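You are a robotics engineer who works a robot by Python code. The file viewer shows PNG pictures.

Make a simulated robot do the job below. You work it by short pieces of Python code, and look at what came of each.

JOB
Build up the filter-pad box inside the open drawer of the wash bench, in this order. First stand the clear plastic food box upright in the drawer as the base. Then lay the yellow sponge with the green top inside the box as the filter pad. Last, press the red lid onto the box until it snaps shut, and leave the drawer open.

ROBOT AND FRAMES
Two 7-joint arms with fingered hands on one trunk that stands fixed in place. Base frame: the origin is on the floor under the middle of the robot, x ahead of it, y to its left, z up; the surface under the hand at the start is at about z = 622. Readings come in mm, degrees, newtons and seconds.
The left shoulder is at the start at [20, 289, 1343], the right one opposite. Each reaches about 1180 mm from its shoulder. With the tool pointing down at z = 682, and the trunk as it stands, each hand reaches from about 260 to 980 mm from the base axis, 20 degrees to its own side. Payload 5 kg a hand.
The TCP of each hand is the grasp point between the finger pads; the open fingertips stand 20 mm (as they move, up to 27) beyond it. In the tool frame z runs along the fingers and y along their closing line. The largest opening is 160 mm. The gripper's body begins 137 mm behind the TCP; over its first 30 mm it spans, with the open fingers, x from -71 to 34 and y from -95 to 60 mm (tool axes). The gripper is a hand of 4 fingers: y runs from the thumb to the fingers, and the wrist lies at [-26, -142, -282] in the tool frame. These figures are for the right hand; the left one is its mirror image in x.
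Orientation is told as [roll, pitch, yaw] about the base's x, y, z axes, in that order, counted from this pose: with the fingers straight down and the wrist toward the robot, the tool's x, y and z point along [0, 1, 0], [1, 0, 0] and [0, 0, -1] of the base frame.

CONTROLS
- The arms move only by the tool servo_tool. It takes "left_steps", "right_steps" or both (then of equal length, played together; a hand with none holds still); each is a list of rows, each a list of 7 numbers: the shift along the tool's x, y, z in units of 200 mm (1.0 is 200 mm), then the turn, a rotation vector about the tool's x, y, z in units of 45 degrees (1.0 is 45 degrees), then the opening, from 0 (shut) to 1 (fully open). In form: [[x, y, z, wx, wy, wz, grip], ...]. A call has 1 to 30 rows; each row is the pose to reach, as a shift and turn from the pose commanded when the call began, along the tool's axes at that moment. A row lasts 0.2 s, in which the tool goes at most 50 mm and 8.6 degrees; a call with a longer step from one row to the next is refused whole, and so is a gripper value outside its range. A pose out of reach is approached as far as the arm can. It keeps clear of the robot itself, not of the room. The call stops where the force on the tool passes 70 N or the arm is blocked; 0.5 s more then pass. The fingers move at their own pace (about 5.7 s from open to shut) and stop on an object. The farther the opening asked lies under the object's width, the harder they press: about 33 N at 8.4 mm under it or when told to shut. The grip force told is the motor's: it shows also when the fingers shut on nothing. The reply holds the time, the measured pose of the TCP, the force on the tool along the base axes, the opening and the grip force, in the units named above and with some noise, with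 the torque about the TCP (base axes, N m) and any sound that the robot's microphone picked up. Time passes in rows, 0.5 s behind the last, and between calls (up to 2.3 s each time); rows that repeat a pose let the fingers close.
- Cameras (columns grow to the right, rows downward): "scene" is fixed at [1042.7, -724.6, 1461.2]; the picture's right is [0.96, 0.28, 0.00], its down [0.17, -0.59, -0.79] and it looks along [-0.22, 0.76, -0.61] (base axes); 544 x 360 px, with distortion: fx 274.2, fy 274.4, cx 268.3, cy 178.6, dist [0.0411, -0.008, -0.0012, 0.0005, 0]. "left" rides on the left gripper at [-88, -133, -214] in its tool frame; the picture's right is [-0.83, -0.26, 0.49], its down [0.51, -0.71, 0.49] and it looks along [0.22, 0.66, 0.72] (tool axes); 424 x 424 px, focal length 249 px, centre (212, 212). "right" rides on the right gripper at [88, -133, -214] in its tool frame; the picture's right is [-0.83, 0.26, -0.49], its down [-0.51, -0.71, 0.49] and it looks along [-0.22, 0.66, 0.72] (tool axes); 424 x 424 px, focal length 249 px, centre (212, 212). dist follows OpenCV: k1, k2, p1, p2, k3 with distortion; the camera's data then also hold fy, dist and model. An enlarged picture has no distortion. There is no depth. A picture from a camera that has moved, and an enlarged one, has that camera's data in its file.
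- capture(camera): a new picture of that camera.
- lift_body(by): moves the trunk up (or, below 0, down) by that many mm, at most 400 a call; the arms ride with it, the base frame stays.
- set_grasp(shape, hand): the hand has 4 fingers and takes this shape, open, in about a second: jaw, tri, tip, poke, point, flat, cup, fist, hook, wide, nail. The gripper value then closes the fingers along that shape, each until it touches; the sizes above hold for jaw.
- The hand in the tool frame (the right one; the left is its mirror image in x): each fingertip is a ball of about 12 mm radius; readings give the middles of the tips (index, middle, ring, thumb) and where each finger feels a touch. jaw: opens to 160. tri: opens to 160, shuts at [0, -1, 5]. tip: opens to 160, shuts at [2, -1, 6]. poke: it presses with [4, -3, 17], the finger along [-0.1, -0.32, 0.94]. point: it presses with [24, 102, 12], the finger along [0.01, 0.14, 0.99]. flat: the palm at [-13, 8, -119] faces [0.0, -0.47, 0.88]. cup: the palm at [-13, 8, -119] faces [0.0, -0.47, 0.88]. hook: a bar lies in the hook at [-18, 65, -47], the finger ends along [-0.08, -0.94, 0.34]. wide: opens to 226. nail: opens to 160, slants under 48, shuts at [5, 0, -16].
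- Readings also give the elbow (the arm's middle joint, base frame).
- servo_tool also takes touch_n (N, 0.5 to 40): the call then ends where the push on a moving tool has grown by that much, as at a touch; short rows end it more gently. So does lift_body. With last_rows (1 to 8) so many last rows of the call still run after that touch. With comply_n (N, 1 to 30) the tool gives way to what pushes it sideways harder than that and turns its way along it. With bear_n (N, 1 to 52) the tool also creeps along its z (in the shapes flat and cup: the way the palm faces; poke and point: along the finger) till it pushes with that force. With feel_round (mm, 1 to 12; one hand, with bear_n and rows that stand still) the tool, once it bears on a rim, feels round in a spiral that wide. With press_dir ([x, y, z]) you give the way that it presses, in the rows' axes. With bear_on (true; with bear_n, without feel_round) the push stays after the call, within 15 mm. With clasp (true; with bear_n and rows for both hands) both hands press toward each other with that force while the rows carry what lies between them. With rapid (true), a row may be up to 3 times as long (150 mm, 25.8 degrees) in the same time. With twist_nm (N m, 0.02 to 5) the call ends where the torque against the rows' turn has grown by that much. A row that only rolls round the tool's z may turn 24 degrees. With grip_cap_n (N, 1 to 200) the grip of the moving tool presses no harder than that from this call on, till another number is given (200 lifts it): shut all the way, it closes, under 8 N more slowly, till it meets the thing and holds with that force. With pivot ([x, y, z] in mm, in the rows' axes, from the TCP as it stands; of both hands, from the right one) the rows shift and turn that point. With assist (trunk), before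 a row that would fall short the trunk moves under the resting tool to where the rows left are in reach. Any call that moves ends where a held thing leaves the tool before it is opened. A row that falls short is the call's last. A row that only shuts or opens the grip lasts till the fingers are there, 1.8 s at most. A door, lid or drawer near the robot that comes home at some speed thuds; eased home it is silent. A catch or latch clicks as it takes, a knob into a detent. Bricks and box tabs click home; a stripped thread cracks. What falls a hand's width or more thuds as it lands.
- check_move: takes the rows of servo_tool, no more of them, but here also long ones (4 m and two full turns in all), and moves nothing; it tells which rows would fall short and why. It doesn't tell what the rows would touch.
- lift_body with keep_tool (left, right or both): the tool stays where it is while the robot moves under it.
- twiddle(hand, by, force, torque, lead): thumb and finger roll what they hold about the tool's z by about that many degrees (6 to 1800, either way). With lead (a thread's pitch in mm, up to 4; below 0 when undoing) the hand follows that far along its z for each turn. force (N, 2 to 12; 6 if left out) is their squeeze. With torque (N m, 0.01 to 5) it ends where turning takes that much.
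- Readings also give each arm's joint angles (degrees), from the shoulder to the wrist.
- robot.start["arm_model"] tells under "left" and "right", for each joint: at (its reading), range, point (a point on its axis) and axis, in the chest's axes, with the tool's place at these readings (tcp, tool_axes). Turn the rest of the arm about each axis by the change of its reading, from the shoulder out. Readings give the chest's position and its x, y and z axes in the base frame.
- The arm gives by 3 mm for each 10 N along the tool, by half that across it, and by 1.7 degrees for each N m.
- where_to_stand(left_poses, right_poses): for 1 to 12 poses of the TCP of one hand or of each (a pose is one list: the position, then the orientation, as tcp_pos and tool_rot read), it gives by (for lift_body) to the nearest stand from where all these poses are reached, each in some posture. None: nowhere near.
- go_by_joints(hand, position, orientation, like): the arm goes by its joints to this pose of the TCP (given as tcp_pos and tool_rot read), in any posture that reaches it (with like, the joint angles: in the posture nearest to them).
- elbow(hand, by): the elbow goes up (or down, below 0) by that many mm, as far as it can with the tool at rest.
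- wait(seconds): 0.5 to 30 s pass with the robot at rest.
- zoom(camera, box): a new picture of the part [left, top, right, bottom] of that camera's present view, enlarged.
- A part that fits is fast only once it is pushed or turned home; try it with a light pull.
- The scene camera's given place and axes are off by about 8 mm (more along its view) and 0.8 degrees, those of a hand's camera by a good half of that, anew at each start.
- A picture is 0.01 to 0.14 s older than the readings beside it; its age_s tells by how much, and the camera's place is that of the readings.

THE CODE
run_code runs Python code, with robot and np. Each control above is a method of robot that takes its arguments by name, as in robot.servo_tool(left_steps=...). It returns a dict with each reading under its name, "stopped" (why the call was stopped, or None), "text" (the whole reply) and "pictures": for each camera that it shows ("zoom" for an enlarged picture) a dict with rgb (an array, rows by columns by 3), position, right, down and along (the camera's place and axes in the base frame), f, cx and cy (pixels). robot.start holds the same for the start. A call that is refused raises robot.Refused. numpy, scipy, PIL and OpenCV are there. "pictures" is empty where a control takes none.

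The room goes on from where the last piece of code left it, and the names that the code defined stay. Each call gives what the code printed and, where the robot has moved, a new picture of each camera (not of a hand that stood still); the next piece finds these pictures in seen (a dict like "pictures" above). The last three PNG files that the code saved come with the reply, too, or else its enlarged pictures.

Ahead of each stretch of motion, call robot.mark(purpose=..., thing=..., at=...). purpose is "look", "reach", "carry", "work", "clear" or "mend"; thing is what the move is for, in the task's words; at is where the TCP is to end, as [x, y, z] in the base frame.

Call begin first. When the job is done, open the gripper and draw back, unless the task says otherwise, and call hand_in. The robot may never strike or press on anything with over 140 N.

Request:
begin()

```text
The code runs in /workdir/runs/start0.
time_s: 0.0
left_tcp_pos: [598.2, 324.0, 1218.6]
left_tool_rot: [-0.2, 0.1, -0.1]
left_force: [-0.3, -0.9, 0.8]
left_moment: [-0.03, 0.0, 0.0]
left_width: 159.8
left_grip_force: 0.1
left_shape: jaw
left_fingertips: [[-11.2, 91.6, 4.1], [18.9, 92.0, 5.2], [47.3, 93.0, -0.4], [0.6, -92.9, 2.8]]
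left_joint angles: [169.9, 6.6, -4.8, 124.8, -7.6, -7.5, -0.6]
left_elbow: [133.3, 344.3, 1775.3]
right_tcp_pos: [651.5, -139.2, 1134.8]
right_tool_rot: [0.0, 0.0, 0.2]
right_force: [0.4, 0.2, 0.4]
right_moment: [-0.01, 0.0, 0.03]
right_width: 159.5
right_grip_force: 0.1
right_shape: jaw
right_fingertips: [[11.4, 91.3, 4.6], [-19.6, 92.4, 5.6], [-48.6, 92.6, 0.0], [0.0, -92.8, 2.5]]
right_joint angles: [156.9, -14.2, 7.5, 118.1, 41.8, -0.7, -25.8]
right_elbow: [218.9, -174.6, 1726.9]
trunk travel left (down, up): [-344.0, 346.0]
chest position: [7.5, 1.2, 1341.7]
chest axes: [[1.0, 0.0, -0.0062], [0.0, 1.0, -0.0014], [0.0062, 0.0014, 1.0]]
at 0 s; pictures: scene, right, left
```

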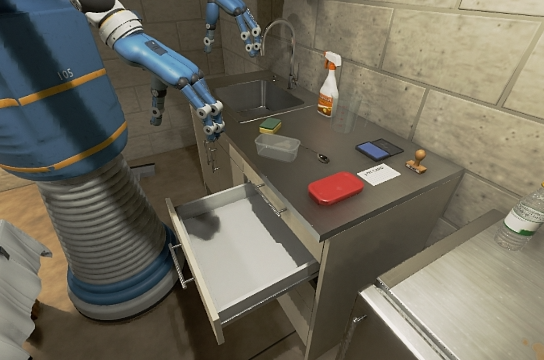

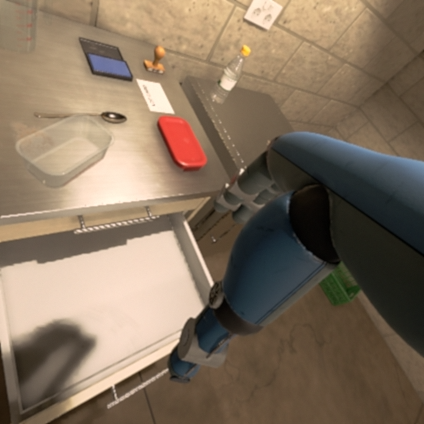

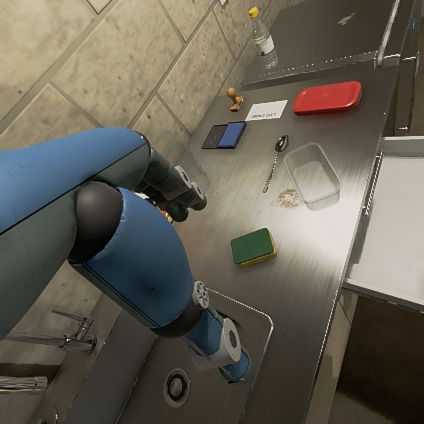

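```python
from PIL import Image
import cv2
print(robot.start.keys())
for k,v in robot.start['pictures'].items():
    print(k, {a:(b if a!='rgb' else b.shape) for a,b in v.items()})
print(robot.start['arm_model'])
Z={}
def zoom(name,cam,box):
    r=robot.zoom(camera=cam,box=box)
    p=r['pictures']['zoom']; Z[name]=p
    Image.fromarray(p['rgb']).save(name+'.png')
    print(name,{a:(b if a!='rgb' else b.shape) for a,b in p.items()})
    return p
zoom('s1','scene',[230,100,390,220])
zoom('r1','right',[0,80,220,220])
zoom('l1','left',[220,70,400,280])
```

```text
dict_keys(['stopped', 'text', 'time_s', 'left_tcp_pos', 'left_tool_rot', 'left_force', 'left_moment', 'left_width', 'left_grip_force', 'left_shape', 'left_fingertips', 'left_joint angles', 'left_elbow', 'right_tcp_pos', 'right_tool_rot', 'right_force', 'right_moment', 'right_width', 'right_grip_force', 'right_shape', 'right_fingertips', 'right_joint angles', 'right_elbow', 'trunk travel left (down, up)', 'chest position', 'chest axes', 'pictures', 'arm_model'])
scene {'position': array([1042.7, -724.6, 1461.2]), 'right': array([0.9591, 0.2831, 0.    ]), 'down': array([ 0.1728, -0.5853, -0.7922]), 'along': array([-0.2243,  0.7598, -0.6103]), 'f': 274.2, 'cx': 268.3, 'cy': 178.6, 'fy': 274.4, 'dist': array([ 0.0411, -0.008 , -0.0012,  0.0005,  0.    ]), 'model': 'radial', 'age_s': 0.089, 'rgb': (360, 544, 3)}
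right {'position': array([ 519.8,  -51.5, 1349.6]), 'right': array([ 0.2591, -0.8349,  0.4856]), 'down': array([-0.7095, -0.5056, -0.4908]), 'along': array([ 0.6553, -0.2174, -0.7234]), 'f': 248.8, 'cx': 212.0, 'cy': 212.0, 'age_s': 0.04, 'rgb': (424, 424, 3)}
left {'position': array([ 466.4,  236.9, 1433. ]), 'right': array([-0.2598, -0.835 , -0.4851]), 'down': array([-0.7112,  0.5053, -0.4887]), 'along': array([ 0.6531,  0.218 , -0.7251]), 'f': 248.8, 'cx': 212.0, 'cy': 212.0, 'age_s': 0.031, 'rgb': (424, 424, 3)}
{'left': {'at': [169.89, 6.64, -4.78, 124.79, -7.57, -7.54, -0.62], 'range': [[-66.0, 170.0], [-23.0, 147.0], [-147.0, 147.0], [2.0, 144.0], [-164.0, 164.0], [-115.0, 115.0], [-172.0, 172.0]], 'point': [[11.7, 206.4, 1.3], [11.7, 287.2, 1.4], [34.3, 302.6, 132.8], [121.0, 341.2, 433.1], [238.8, 346.5, 364.3], [437.9, 347.3, 166.4], [471.5, 347.4, 122.8]], 'axis': [[0.0, -1.0, -0.0014], [-0.9855, -0.0002, 0.1695], [-0.1684, -0.1143, -0.9791], [-0.1016, 0.99, -0.0981], [-0.7092, -0.0029, 0.705], [0.0088, -1.0, 0.0047], [-0.6105, -0.0016, 0.792]], 'slides': [False, False, False, False, False, False, False], 'tcp': [583.4, 321.5, -114.1], 'tool_axes': [[-0.0002, 1.0, 0.0019], [0.9999, 0.0002, 0.0109], [0.0109, 0.0019, -0.9999]]}, 'right': {'at': [156.88, -14.17, 7.47, 118.08, 41.77, -0.7, -25.81], 'range': [[-66.0, 170.0], [-23.0, 147.0], [-147.0, 147.0], [2.0, 144.0], [-164.0, 164.0], [-115.0, 115.0], [-172.0, 172.0]], 'point': [[11.7, -210.1, 0.7], [11.7, -290.9, 0.6], [62.1, -258.2, 120.6], [210.7, -177.6, 386.3], [318.7, -168.5, 303.2], [492.5, -169.3, 82.7], [526.1, -169.2, 39.2]], 'axis': [[0.0, -1.0, -0.0014], [0.9221, 0.0005, -0.3869], [0.3751, 0.2436, 0.8944], [-0.2138, 0.9616, -0.1723], [0.6193, -0.003, -0.7852], [-0.3439, -0.9, -0.2678], [0.6106, 0.0023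, -0.7919]], 'slides': [False, False, False, False, False, False, False], 'tcp': [638.1, -142.2, -197.6], 'tool_axes': [[-0.001, 1.0, 0.0021], [0.9999, 0.001, 0.0111], [0.0111, 0.0021, -0.9999]]}}
s1 {'position': array([1042.7, -724.6, 1461.2]), 'right': array([0.9591, 0.2831, 0.    ]), 'down': array([ 0.1728, -0.5853, -0.7922]), 'along': array([-0.2243,  0.7598, -0.6103]), 'f': 822.5, 'cx': 148.4, 'cy': 234.3, 'age_s': 0.089, 'rgb': (358, 544, 3)}
r1 {'position': array([ 519.8,  -51.5, 1349.6]), 'right': array([ 0.2591, -0.8349,  0.4856]), 'down': array([-0.7095, -0.5056, -0.4908]), 'along': array([ 0.6553, -0.2174, -0.7234]), 'f': 479.5, 'cx': 408.6, 'cy': 331.5, 'age_s': 0.04, 'rgb': (424, 424, 3)}
l1 {'position': array([ 466.4,  236.9, 1433. ]), 'right': array([-0.2598, -0.835 , -0.4851]), 'down': array([-0.7112,  0.5053, -0.4887]), 'along': array([ 0.6531,  0.218 , -0.7251]), 'f': 502.3, 'cx': 14.1, 'cy': 286.7, 'age_s': 0.031, 'rgb': (424, 424, 3)}
at 0 s; pictures: s1.png, r1.png, l1.png
```

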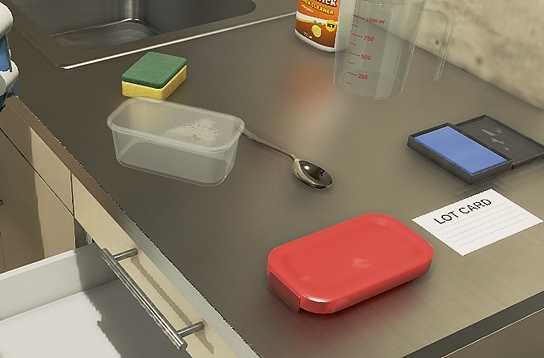

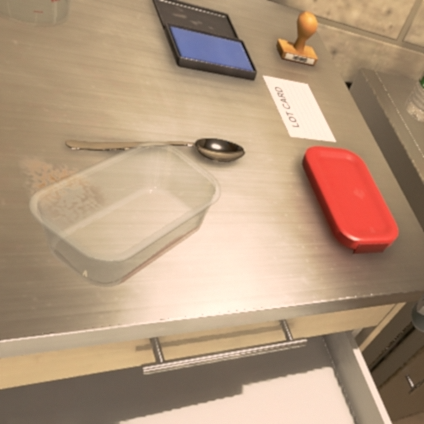

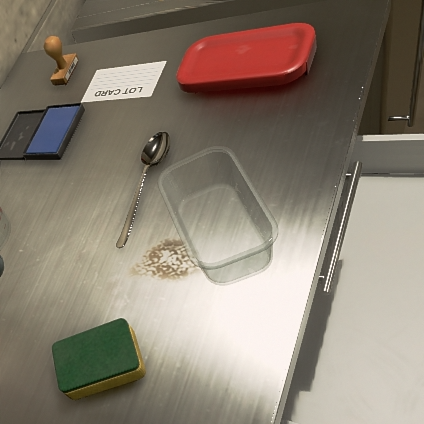

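```python
def ray(p,u,v):
    x=(u-p['cx'])/p['f']; y=(v-p['cy'])/p.get('fy',p['f'])
    if 'dist' in p:
        K=np.array([[p['f'],0,p['cx']],[0,p['fy'],p['cy']],[0,0,1]])
        x,y=cv2.undistortPoints(np.array([[[u,v]]],float),K,p['dist'])[0,0]
    d=p['right']*x+p['down']*y+p['along']
    return np.array(p['position'],float), d/np.linalg.norm(d)
def onz(p,u,v,z):
    o,d=ray(p,u,v); return o+d*(z-o[2])/d[2]
def tri(*obs):
    A=np.zeros((3,3));b=np.zeros(3);R=[]
    for p,u,v in obs:
        o,d=ray(p,u,v);M=np.eye(3)-np.outer(d,d);A+=M;b+=M@o;R.append((o,M))
    X=np.linalg.solve(A,b)
    return X.round(1),[round(float(np.linalg.norm(M@(X-o))),1) for o,M in R]
def proj(p,X):
    X=np.atleast_2d(np.array(X,float))-p['position']
    c=np.stack([X@p['right'],X@p['down'],X@p['along']],1)
    if 'dist' in p:
        K=np.array([[p['f'],0,p['cx']],[0,p['fy'],p['cy']],[0,0,1]])
        return cv2.projectPoints(c,np.zeros(3),np.zeros(3),K,p['dist'])[0][:,0]
    return np.stack([p['cx']+p['f']*c[:,0]/c[:,2],p['cy']+p['f']*c[:,1]/c[:,2]],1)
def show(p,name,s=2,curves=None,grid=False):
    im=cv2.resize(p['rgb'],None,fx=s,fy=s,interpolation=cv2.INTER_CUBIC)
    if curves:
        cols=[(0,255,0),(0,200,255),(255,0,255),(255,255,0),(255,100,0),(0,0,255)]
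        for i,c in enumerate(curves):
            uv=(proj(p,c)+0.5)*s-0.5
            if len(uv)==1: cv2.circle(im,tuple(int(round(a)) for a in uv[0]),3,cols[i%6],1)
            else: cv2.polylines(im,[np.round(uv*16).astype(np.int32)],False,cols[i%6],1,cv2.LINE_AA,4)
    if grid:
        for u in range(0,p['rgb'].shape[1],50):
            cv2.line(im,(int(u*s),0),(int(u*s),8),(255,255,0),1);cv2.putText(im,str(u),(int(u*s)+2,20),0,0.4,(255,255,0))
        for v in range(0,p['rgb'].shape[0],50):
            cv2.line(im,(0,int(v*s)),(8,int(v*s)),(255,255,0),1);cv2.putText(im,str(v),(10,int(v*s)+4),0,0.4,(255,255,0))
    Image.fromarray(im).save(name+'.png')
def zoom(name,cam,box,s=2):
    r=robot.zoom(camera=cam,box=box)
    p=r['pictures']['zoom']; Z[name]=p
    show(p,name,s)
    return p
zoom('sb','scene',[245,122,311,170])
zoom('rb','right',[8,95,123,210])
zoom('lb','left',[272,135,352,215]);
```

```text
at 0 s; pictures: sb.png, rb.png, lb.png
```

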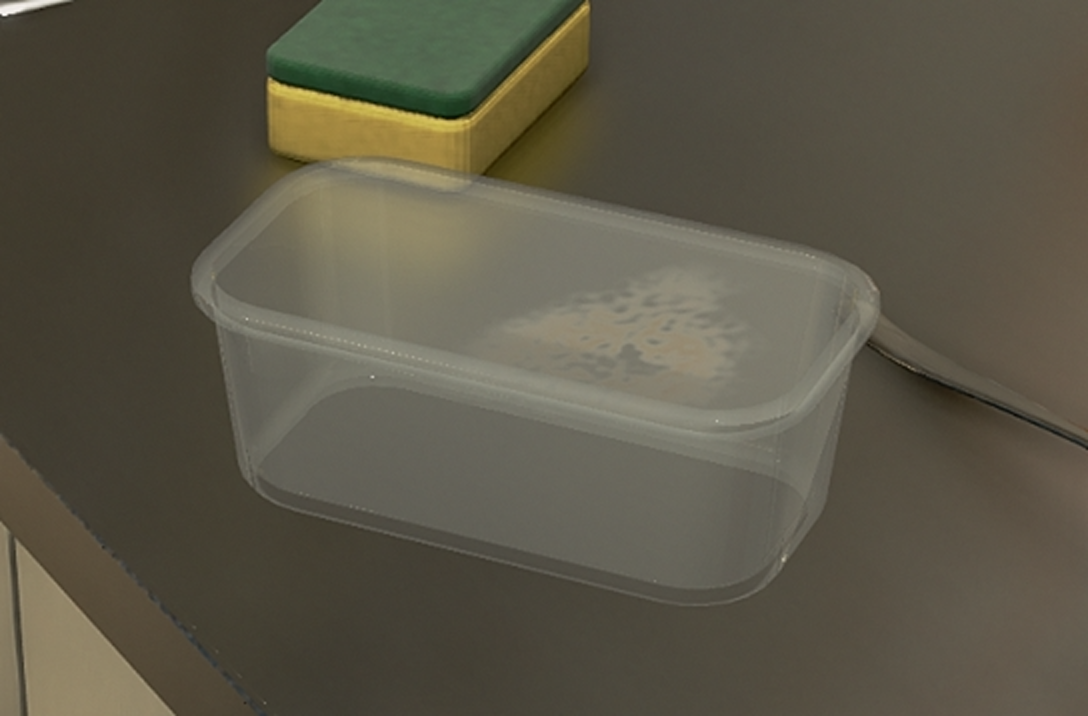

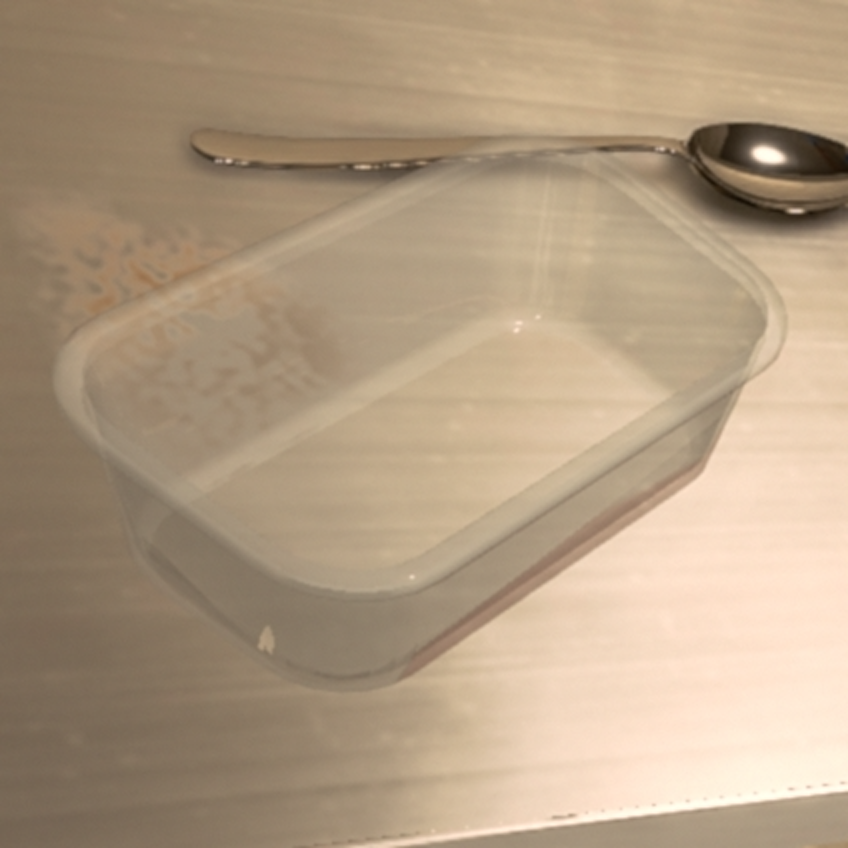

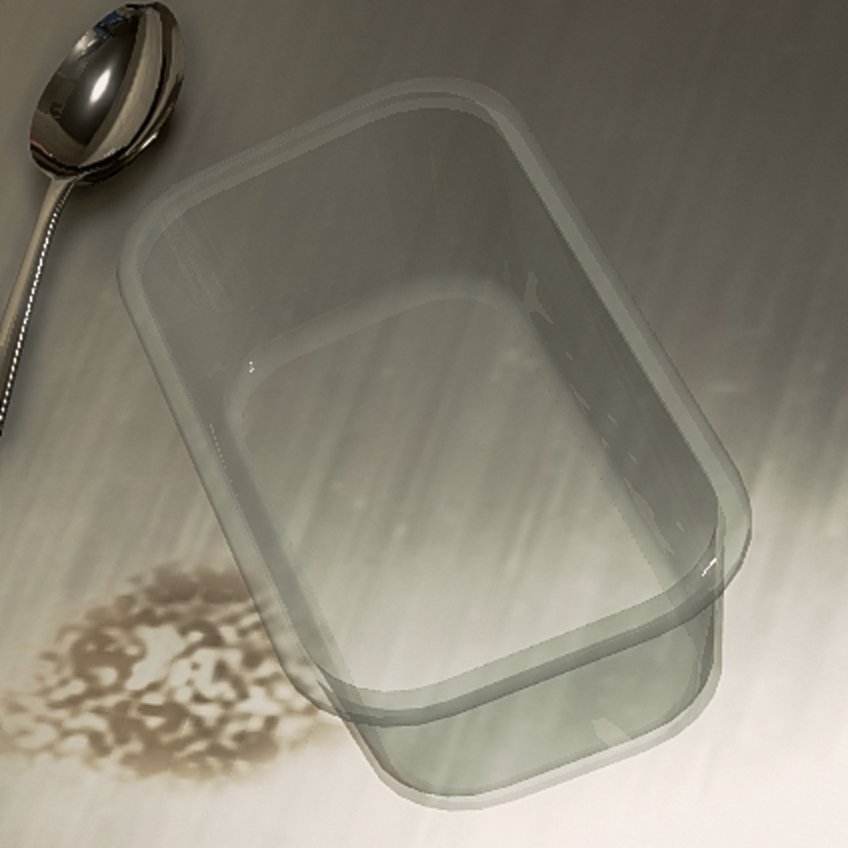

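```python
zoom('sl','scene',[298,162,374,214])
zoom('rl','right',[145,105,219,179])
zoom('ll','left',[286,58,368,140]);
```

```text
at 0 s; pictures: sl.png, rl.png, ll.png
```

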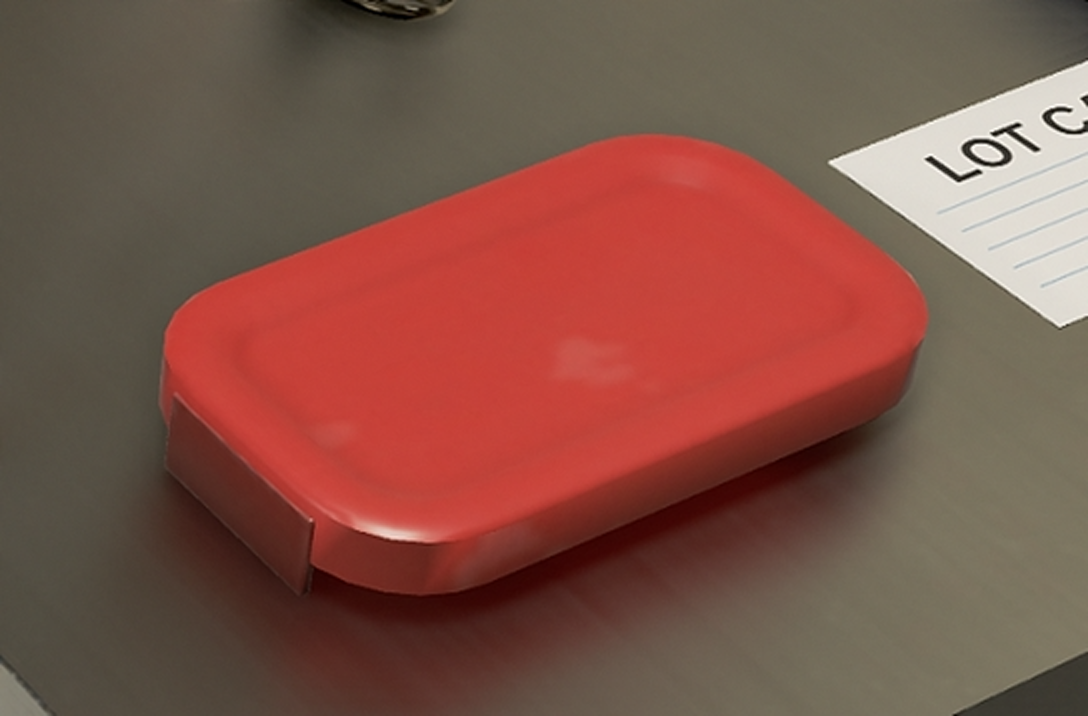

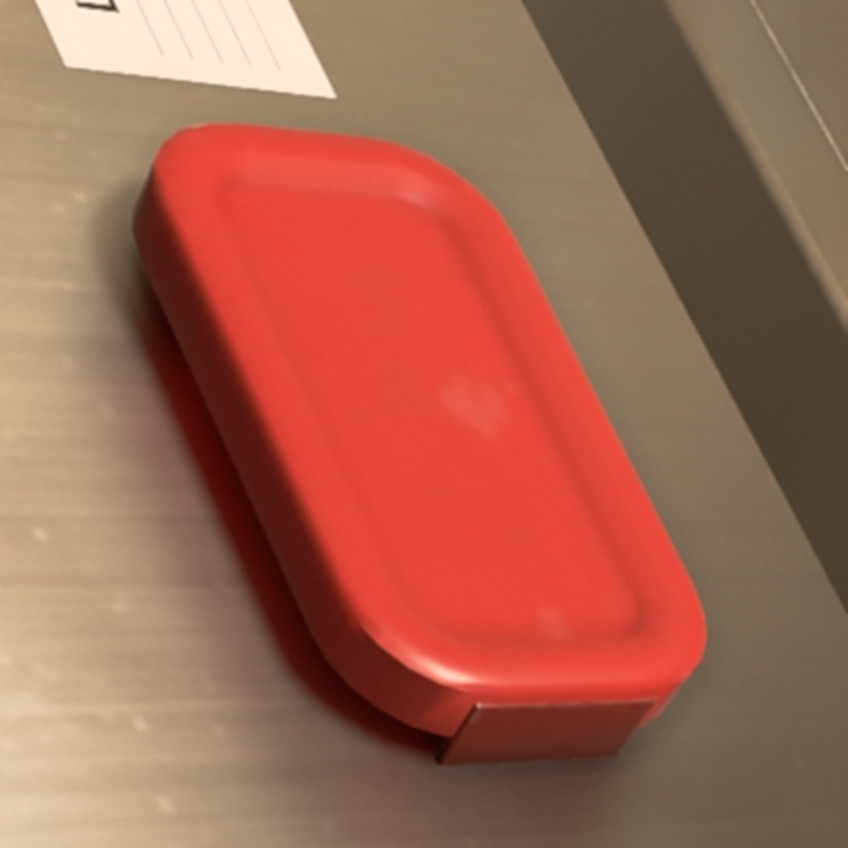

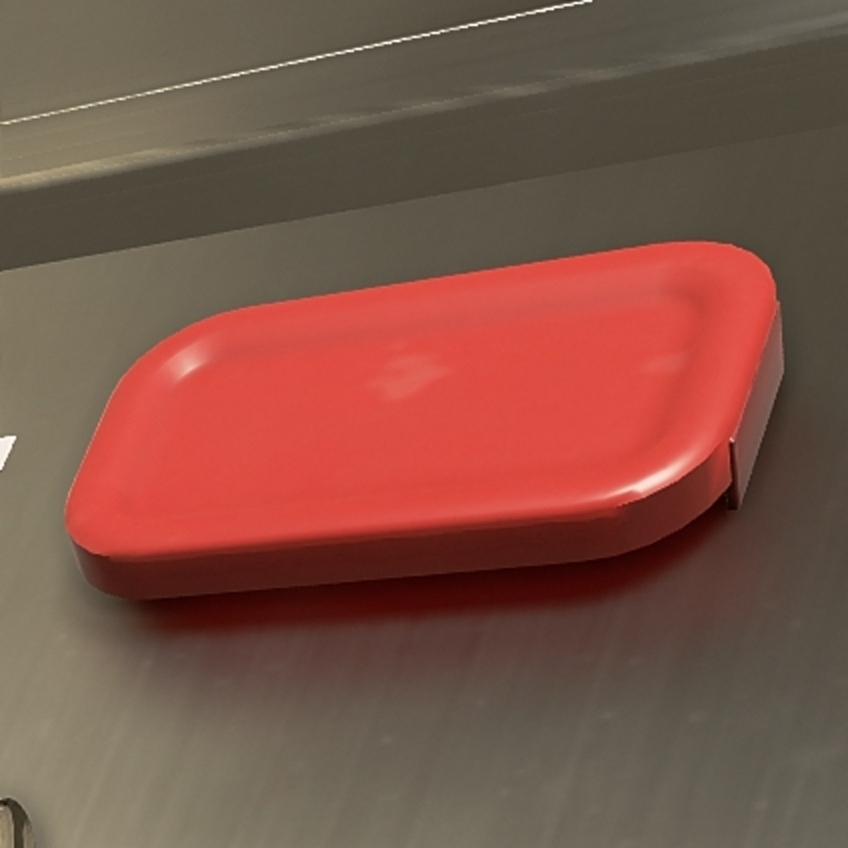

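```python
zoom('sd','scene',[140,170,360,350])
zoom('rd','right',[0,190,234,424])
zoom('ls','left',[219,212,291,284]);
```

```text
at 0 s; pictures: sd.png, rd.png, ls.png
```

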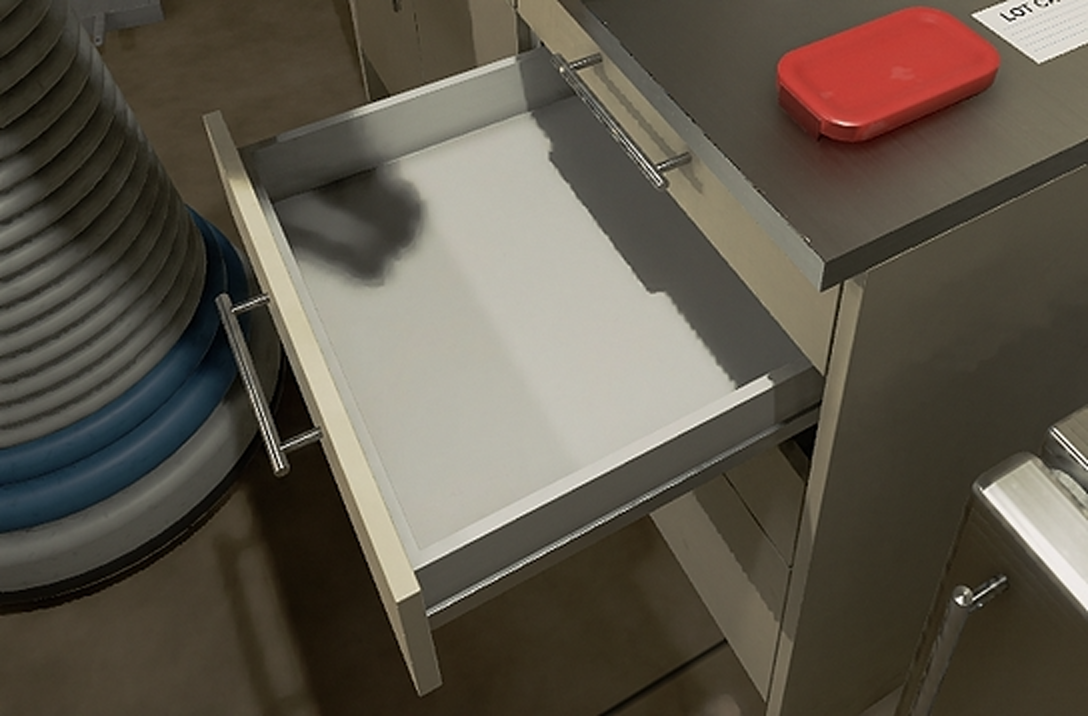

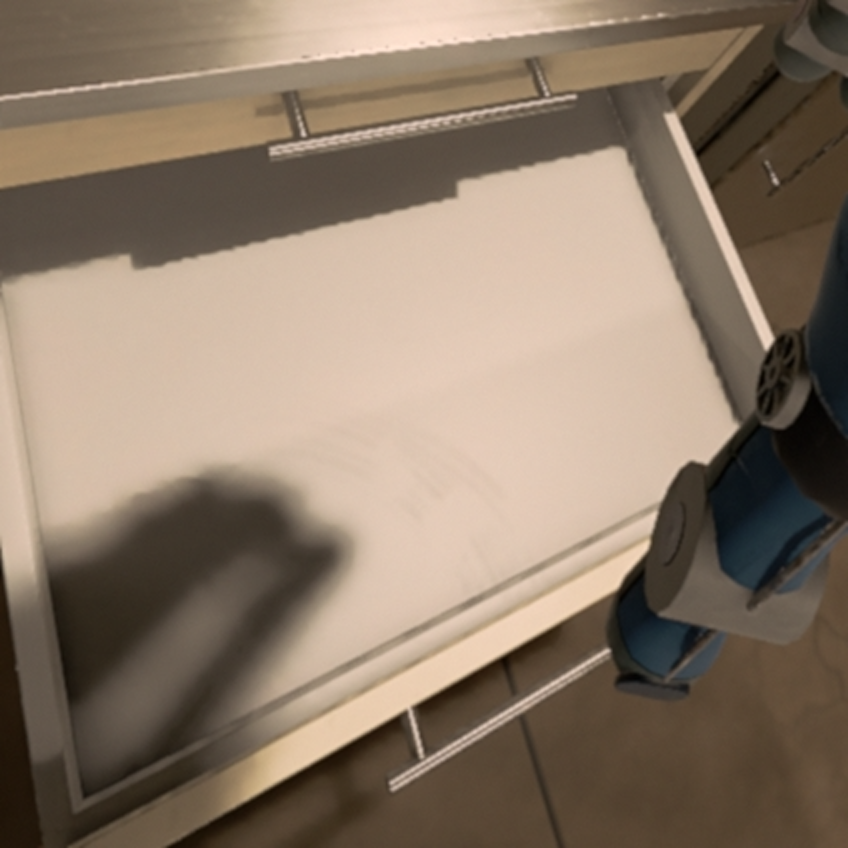

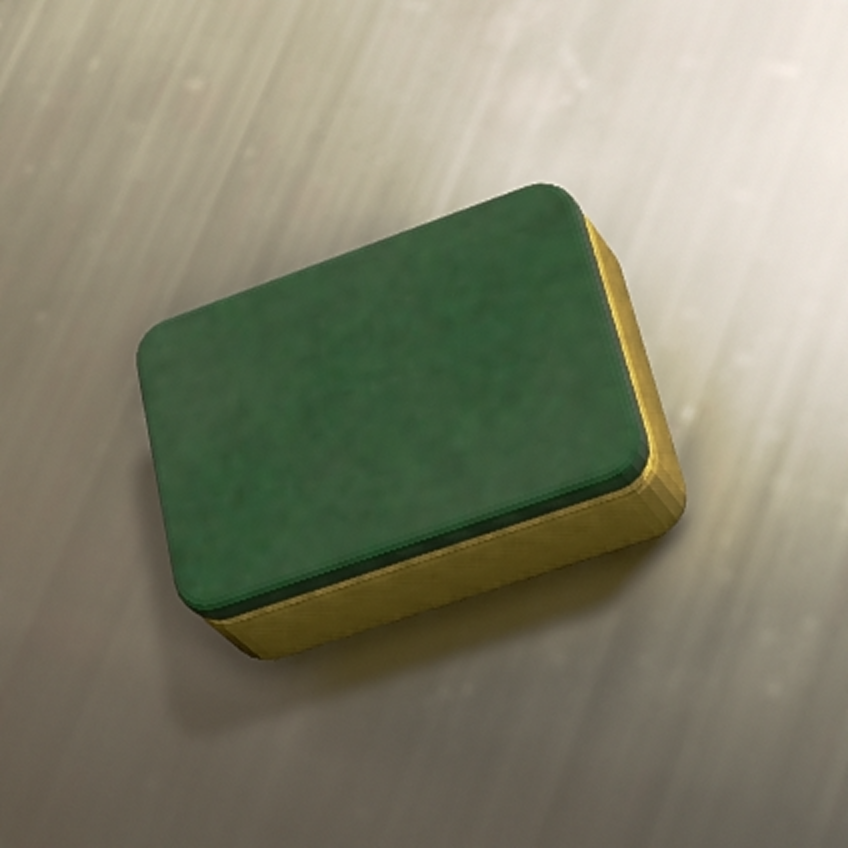

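```python
zoom('sc','scene',[345,130,435,192])
zoom('rc','right',[72,20,182,130])
zoom('lc','left',[196,70,296,170]);
```

```text
at 0 s; pictures: sc.png, rc.png, lc.png
```

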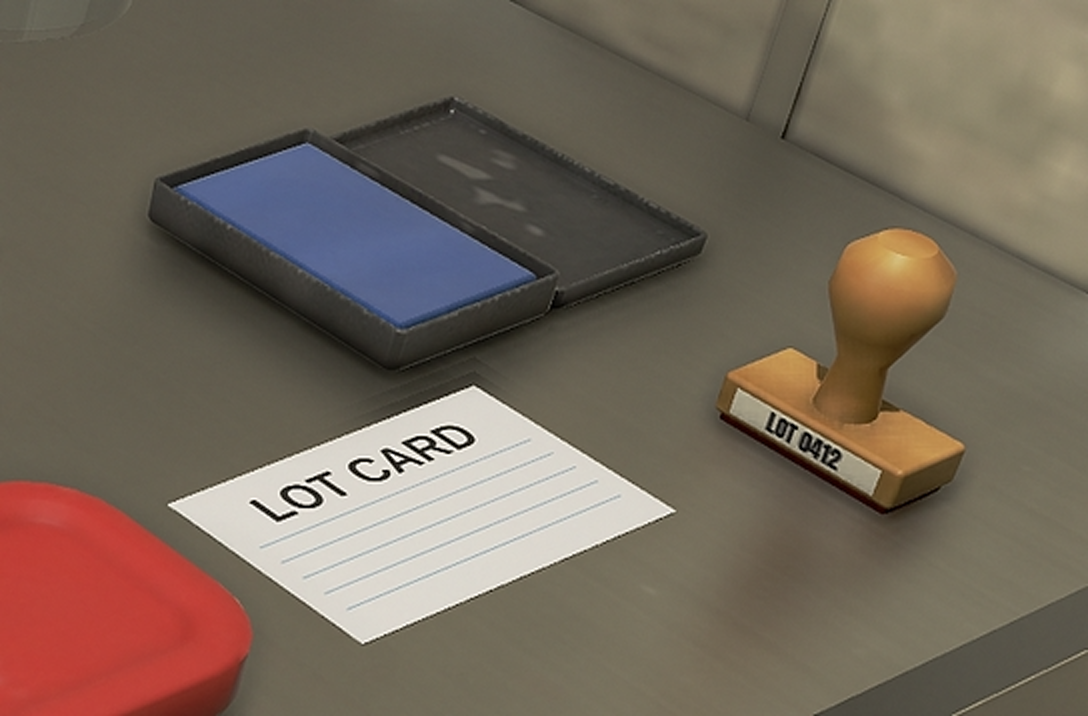

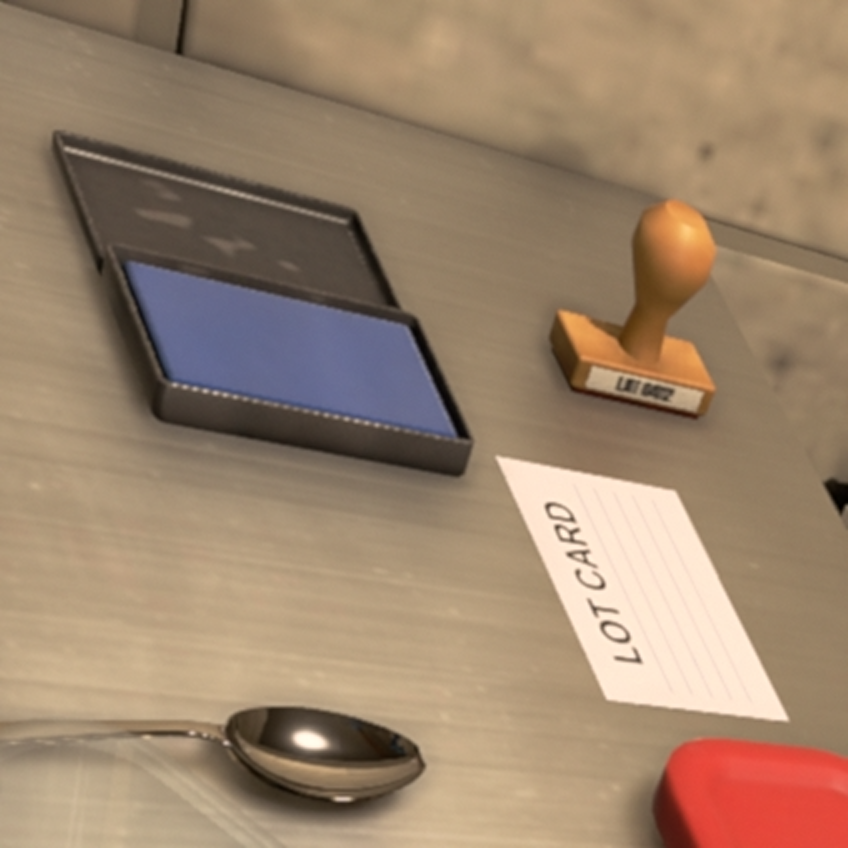

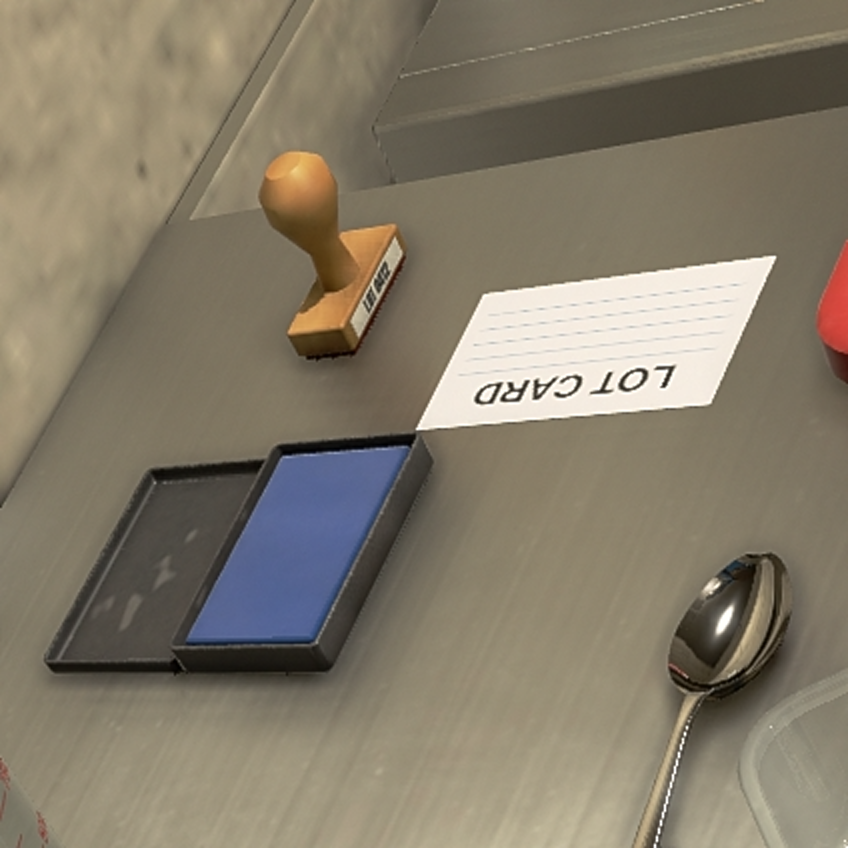

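```python
zoom('ld','left',[324,125,424,225])
zoom('ld2','left',[324,220,424,320])
zoom('ss','scene',[240,105,306,149]);
```

```text
at 0 s; pictures: ld.png, ld2.png, ss.png
```

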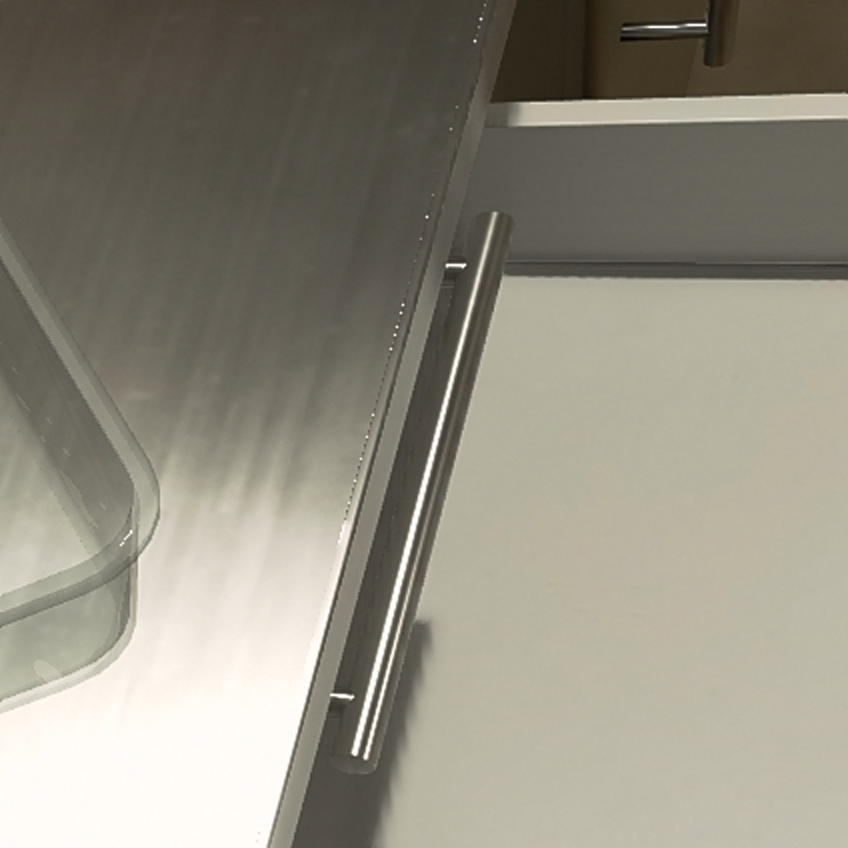

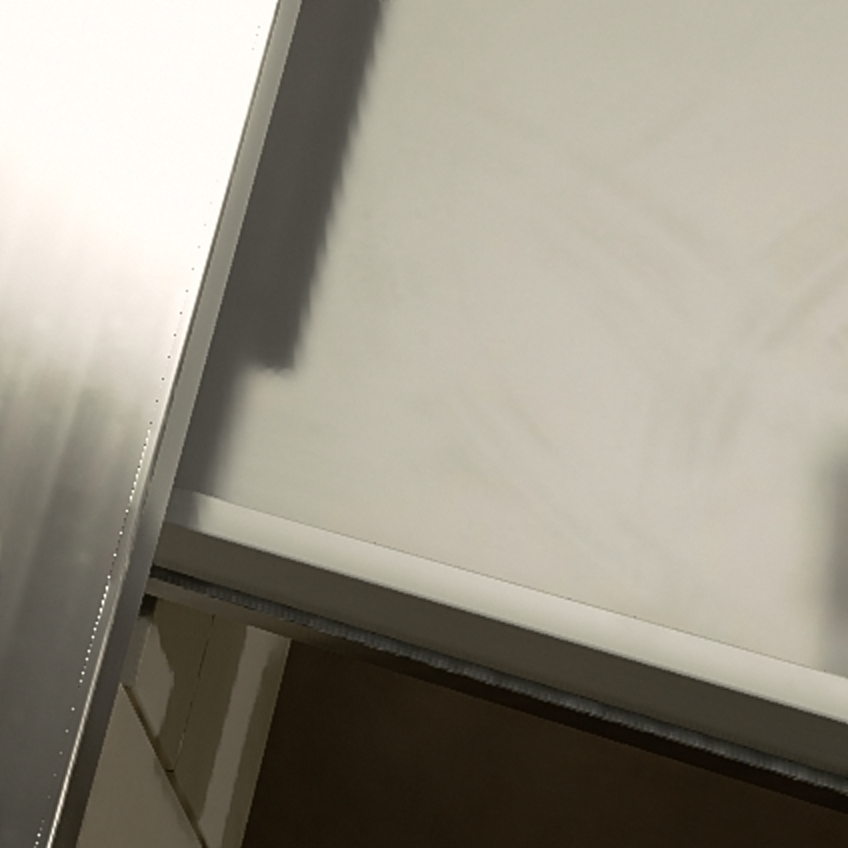

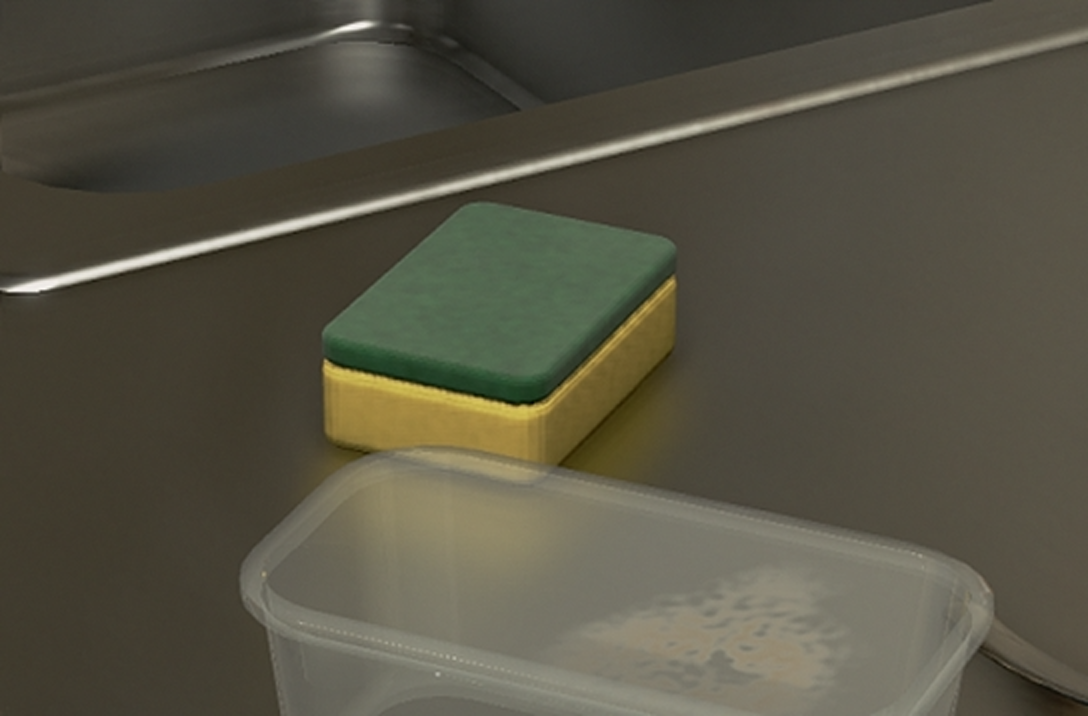

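```python
def T(*o): return tri(*[(Z[n],u/2,v/2) for n,u,v in o])
PTS={
'cardA':[('sc',168,504),('rc',607,699),('lc',711,405)],
'cardB':[('sc',473,386),('rc',496,456),('lc',416,430)],
'cardC':[('sc',676,511),('rc',676,491),('lc',484,294)],
'cardD':[('sc',363,643),('rc',789,721),('lc',776,256)],
'tabTL':[('sl',176,396),('rl',476,705),('ll',733,441)],
'tabTR':[('sl',311,521),('rl',656,700),('ll',779,301)],
'tabBL':[('sl',166,467),('rl',440,765),('ll',737,508)],
'tabBR':[('sl',304,596),('rl',617,754),('ll',785,368)],
'hR':[('sd',661,184),('rd',577,99),('ld',492,220)],
'hL':[('sd',557,58),('rd',270,154),('ld',354,762)],
'spot':[('sl',588,360),('rl',474,402),('ll',408,372)],
'h2L':[('sd',222,298),('rd',391,786)],
'padFL':[('sc',452,98),('rc',55,132),('lc',46,659)],
'padFR':[('sc',707,234),('rc',356,210),('lc',151,468)],
'shadowR':[('sd',650,293),('rd',457,197)],
'shadowL':[('sd',548,155),('rd',133,268),('ld2',294,373)],
}
for k,o in PTS.items():
    print(k,T(*o), T(*o[1:]) if len(o)>2 else '')
```

```text
cardA (array([1120.8,   80. ,  910.1]), [6.0, 1.1, 5.2]) (array([1124.8,   81.3,  910.5]), [2.2, 2.2])
cardB (array([1208.2,  168.7,  911. ]), [6.3, 0.6, 6.3]) (array([1214.4,  170.4,  910.4]), [3.0, 3.0])
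cardC (array([1261.6,  115.7,  911.2]), [5.0, 1.0, 5.5]) (array([1266.2,  116.8,  911.1]), [3.0, 3.0])
cardD (array([1174.1,   27. ,  910.4]), [4.9, 1.0, 4.9]) (array([1177.3,   28. ,  910.9]), [2.5, 2.5])
tabTL (array([984.7, -78. , 929.2]), [5.7, 2.5, 3.8]) (array([984.4, -75.8, 932.9]), [1.4, 1.4])
tabTR (array([1018.5, -112.2,  930. ]), [4.9, 2.1, 3.6]) (array([1018. , -110.2,  933.2]), [1.5, 1.5])
tabBL (array([984.7, -78.3, 908.6]), [5.8, 2.1, 4.0]) (array([986.1, -76.5, 910.7]), [1.4, 1.4])
tabBR (array([1019.3, -112.8,  909.1]), [4.8, 2.4, 3.2]) (array([1017.2, -110.2,  913.7]), [1.2, 1.2])
hR (array([898.8, -85.4, 804.1]), [6.5, 2.2, 4.5]) (array([905.1, -85.1, 799.8]), [0.6, 0.6])
hL (array([759.9,  54.9, 798.8]), [7.1, 2.3, 4.9]) (array([763.7,  56.8, 797.8]), [1.2, 1.2])
spot (array([1069.8,  -43.8,  932.6]), [5.7, 2.1, 4.7]) (array([1069.9,  -42. ,  935.7]), [2.2, 2.2])
h2L (array([ 512.2, -194.9,  649.1]), [3.7, 3.7]) 
padFL (array([1205.7,  342.2,  919.4]), [8.0, 0.5, 8.2]) (array([1214.4,  346. ,  918.2]), [4.0, 4.0])
padFR (array([1280.9,  267.8,  919.8]), [6.2, 1.0, 6.8]) (array([1286.7,  269.9,  919.7]), [3.6, 3.6])
shadowR (array([880.6, -49.9, 615.6]), [3.8, 3.8]) 
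shadowL (array([723.1, 112. , 609.3]), [7.3, 5.0, 3.2]) (array([722.4, 113.9, 621.4]), [0.2, 0.2])
at 0 s; pictures: none, as the robot has not moved
```

```python
from scipy.optimize import least_squares
from scipy.spatial.transform import Rotation as Rot
CAMI={'s':0,'r':1,'l':2}
CE=np.zeros((3,6))
def corr(p,e):
    Rm=np.stack([p['right'],p['down'],p['along']],1)
    q=dict(p); R2=Rm@Rot.from_rotvec(np.radians(e[3:])).as_matrix()
    q['position']=p['position']+Rm@e[:3]; q['right'],q['down'],q['along']=R2.T
    return q
def C(n): return corr(Z[n],CE[CAMI[n[0]]])
def T(*o): return tri(*[(C(n),u/2,v/2) for n,u,v in o])
def O(n,u,v,z): return onz(C(n),u/2,v/2,z).round(1)
def BA(PTS,W={},extra=None,verbose=True):
    global CE
    names=list(PTS); X0=np.array([T(*PTS[k])[0] for k in names])
    sig=np.array([[5,5,9,.5,.5,.5],[3,3,5,.3,.3,.3],[3,3,5,.3,.3,.3]])
    def res(x):
        E=x[:18].reshape(3,6);X=x[18:].reshape(-1,3);r=list((E/sig).ravel());cache={}
        for k,P in zip(names,X):
            for n,u,v in PTS[k]:
                if n not in cache: cache[n]=corr(Z[n],E[CAMI[n[0]]])
                p=cache[n]
                r+=list((proj(p,P)[0]-[u/2,v/2])/p['f']/0.001*W.get(k,1))
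        D=dict(zip(names,X))
        zs=[D['card'+c][2] for c in 'ABCD']; r+=list((np.array(zs)-np.mean(zs))/0.3)
        r.append((D['hR'][2]-D['hL'][2])/1.0)
        r.append((D['tabBL'][2]-np.mean(zs))/1.0);r.append((D['tabBR'][2]-np.mean(zs))/1.0)
        r.append((D['shadowR'][2]-622)/3);r.append((D['shadowL'][2]-622)/3)
        if extra: r+=extra(D)
        return np.array(r)
    s=least_squares(res,np.r_[CE.ravel(),X0.ravel()])
    CE=s.x[:18].reshape(3,6); print(CE.round(2),s.cost)
    if verbose:
        for k in names: print(k,T(*PTS[k]))
Wt={'shadowR':.3,'shadowL':.3,'spot':.5,'hR':.5,'hL':.5,'h2L':.5}
BA(PTS,Wt)
```

```text
[[ 1.61  0.11 -1.16  0.53  0.34  0.51]
 [-0.06 -0.67 -3.25  0.03  0.04  0.18]
 [ 1.23  0.44  1.5  -0.18  0.06 -0.27]] 9.450967978499058
cardA (array([1124.2,   82.3,  911.2]), [0.0, 0.2, 0.2])
cardB (array([1213. ,  171.3,  911.3]), [0.2, 0.2, 0.2])
cardC (array([1266.6,  117.9,  911.2]), [0.4, 0.2, 0.2])
cardD (array([1177.7,   29. ,  911.1]), [0.4, 0.3, 0.1])
tabTL (array([986.3, -75.6, 931.5]), [0.2, 0.4, 0.2])
tabTR (array([1020.1, -110. ,  932. ]), [0.2, 0.2, 0.1])
tabBL (array([986. , -75.8, 911. ]), [0.3, 0.1, 0.3])
tabBR (array([1020.7, -110.5,  911.2]), [0.3, 0.4, 0.6])
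hR (array([898.9, -82.3, 808.3]), [0.9, 1.5, 1.7])
hL (array([760.2,  57.9, 805.3]), [0.4, 0.7, 0.4])
spot (array([1072.2,  -41.7,  934.1]), [0.4, 0.5, 0.6])
h2L (array([ 514.2, -188.4,  661.3]), [0.0, 0.0])
padFL (array([1212. ,  346.4,  919.2]), [0.6, 0.2, 0.6])
padFR (array([1287.5,  271.2,  919.4]), [0.2, 0.3, 0.3])
shadowR (array([881.7, -46. , 622.7]), [0.3, 0.3])
shadowL (array([723.1, 114.3, 619.2]), [1.2, 2.5, 2.7])
at 0 s; pictures: none, as the robot has not moved
```

```python
def rr(cx,cy,z,a,L,W,r,n=8):
    pts=[]
    for sx,sy,a0 in [(1,1,0),(-1,1,90),(-1,-1,180),(1,-1,270)]:
        for t in np.radians(np.linspace(a0,a0+90,n)):
            pts.append([sx*(L/2-r)+r*np.cos(t),sy*(W/2-r)+r*np.sin(t)])
    pts.append(pts[0]);pts=np.array(pts);c,s=np.cos(np.radians(a)),np.sin(np.radians(a))
    return np.c_[cx+c*pts[:,0]-s*pts[:,1],cy+s*pts[:,0]+c*pts[:,1],np.full(len(pts),z)]
def sdf(P,cx,cy,a,L,W,r):
    c,s=np.cos(np.radians(a)),np.sin(np.radians(a));d=P[:2]-[cx,cy]
    q=np.abs([c*d[0]+s*d[1],-s*d[0]+c*d[1]])-[L/2-r,W/2-r]
    return np.linalg.norm(np.maximum(q,0))+min(q.max(),0)-r
def fitrr(obs,x0,fix={}):
    def res(x):
        r=[]
        for n,pts in obs.items():
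            p=C(n)
            for q in pts:
                dz=q[2] if len(q)>2 else 0
                r.append(sdf(onz(p,q[0]/2,q[1]/2,x[2]+dz),x[0],x[1],*x[3:]))
        for i,v in fix.items(): r.append((x[i]-v)*10)
        return r
    s=least_squares(res,x0);print(s.x.round(1),np.round(s.fun,1));return s.x
rim=fitrr({'lb':[(430,77),(500,92),(600,250),(700,420),(750,515),(300,127),(170,189),(118,265),(160,400,-3),(240,575,-3),(400,727,-3),(550,677,-3),(680,622,-3)],
 'sb':[(370,157),(600,201),(800,247),(880,300),(192,275),(250,204),(400,372,-3),(600,417,-3),(740,433,-3)],
 'rb':[(54,375),(200,268),(350,198),(787,325),(700,217),(600,484,-3),(450,572,-3),(360,600,-3)]},[870,150,970,-10,160,100,20])
bot=fitrr({'lb':[(460,811),(560,782),(660,741),(400,795),(712,700)],
 'sb':[(300,522),(450,559),(600,593),(700,606),(770,585),(250,495)],
 'rb':[(345,691),(500,618),(650,510),(200,622),(150,578),(270,671)]},[870,150,911,-10,140,85,20],{2:911.5})
spg=fitrr({'ls':[(170,317),(350,250),(520,186),(575,200),(605,300),(635,410),(137,360),(155,480),(172,580),(300,570),(450,518),(600,467)],
 'ss':[(490,202),(570,217),(650,233),(450,216),(390,270),(335,320),(400,355),(490,373),(600,320),(650,272)]},[800,320,940,70,90,60,8])
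lid=fitrr({'sl':[(330,533),(430,543),(600,480),(750,414),(880,362),(922,338),(168,370)],
 'll':[(110,556),(300,541),(500,522),(620,506),(700,466),(72,537)],
 'rl':[(470,687),(560,698),(680,683),(400,660),(350,600),(250,395),(165,215)]},[1065,-30,930,45,170,110,25])
lidb=fitrr({'sl':[(330,577),(420,595),(600,534),(750,465),(880,411)],
 'll':[(130,599),(300,586),(500,567),(620,554),(700,517),(85,579)],
 'rl':[(420,730),(360,698),(320,645),(250,497),(160,297),(134,235)]},[1065,-30,917,45,170,110,25])
for n in ['sb','rb','lb']: show(C(n),n,2,[rr(*rim),rr(*bot),rr(*spg)])
print('drawer top',[O('sd',u,v,z) for u,v,z in [(204,115,700),(219,111,700),(398,601,700),(421,592,700)]])
print(T(('sd',246,152),('rd',78,808)), T(('sd',770,380),('rd',672,112)))
print('floor',O('sd',274,203,622),O('sd',575,97,622),O('rd',85,795,622),O('rd',628,148,622),O('rd',740,420,622))
print('bench edge',O('sd',824,262,911),O('sd',600,22,911))
```

```text
[ 836.3  128.2  968.9   -7.8  158.1   87.8 -348.5] [-3.4  1.4  0.5 -1.6 -3.4  0.5  1.1 -2.5  1.9  2.7 -1.   1.6  1.4 -0.2
  1.1 -1.6 -1.5  1.2  3.7  3.2  3.6 -2.6 -5.   2.2  1.4 -2.4  3.2  2.3
 -1.1 -7. ]
[835.8 129.  911.5  -7.3 139.6  76.9  24.2] [ 0.3  0.1  0.1  0.1 -0.3  0.9  1.9  1.6  0.1 -0.   2.2 -2.1 -2.8 -1.8
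  0.1 -0.7  0.4 -0.4]
[2337.9  247.7  940.9   87.2   78.4 3229.6  -20.7] [ -7.2 -31.5   4.4  13.   10.3   7.    2.2   6.3   9.1  -5.3  -1.8   1.7
   6.2   4.    1.2  -2.3   2.    5.7   9.9  12.2 -25.3 -21.7]
[1062.5  -33.   934.1   45.5  168.7   92.4   26.9] [ 3.  -0.1 -0.5 -1.1 -0.3  0.9  0.2 -0.4  0.4  0.9  0.3 -0.3 -0.4 -2.8
  0.3  0.2 -0.8 -0.5  0.4  0.6]
[1062.4  -32.9  919.4   45.3  167.8   93.6   27.7] [ 0.2 -0.1  0.6 -0.5 -0.  -0.1  0.2 -0.1 -0.1 -0.1  0.1 -0.3  0.5 -0.1
  0.4 -0.2 -0.2]
drawer top [array([389.8,  -6.3, 700. ]), array([401.4,   3.5, 700. ]), array([ 798.1, -412.2,  700. ]), array([ 810.7, -402.3,  700. ])]
(array([466.3, -45.2, 702.6]), [2.9, 2.9]) (array([1012.6, -170.5,  703. ]), [0.1, 0.1])
floor [471.9 -36.1 622. ] [724.4 212.9 622. ] [468.  -42.1 622. ] [1009.6 -160.4  622. ] [ 818.4 -351.9  622. ]
bench edge [1040.1 -223.9  911. ] [825.4 -11.7 911. ]
at 0 s; pictures: sb.png, rb.png, lb.png
```

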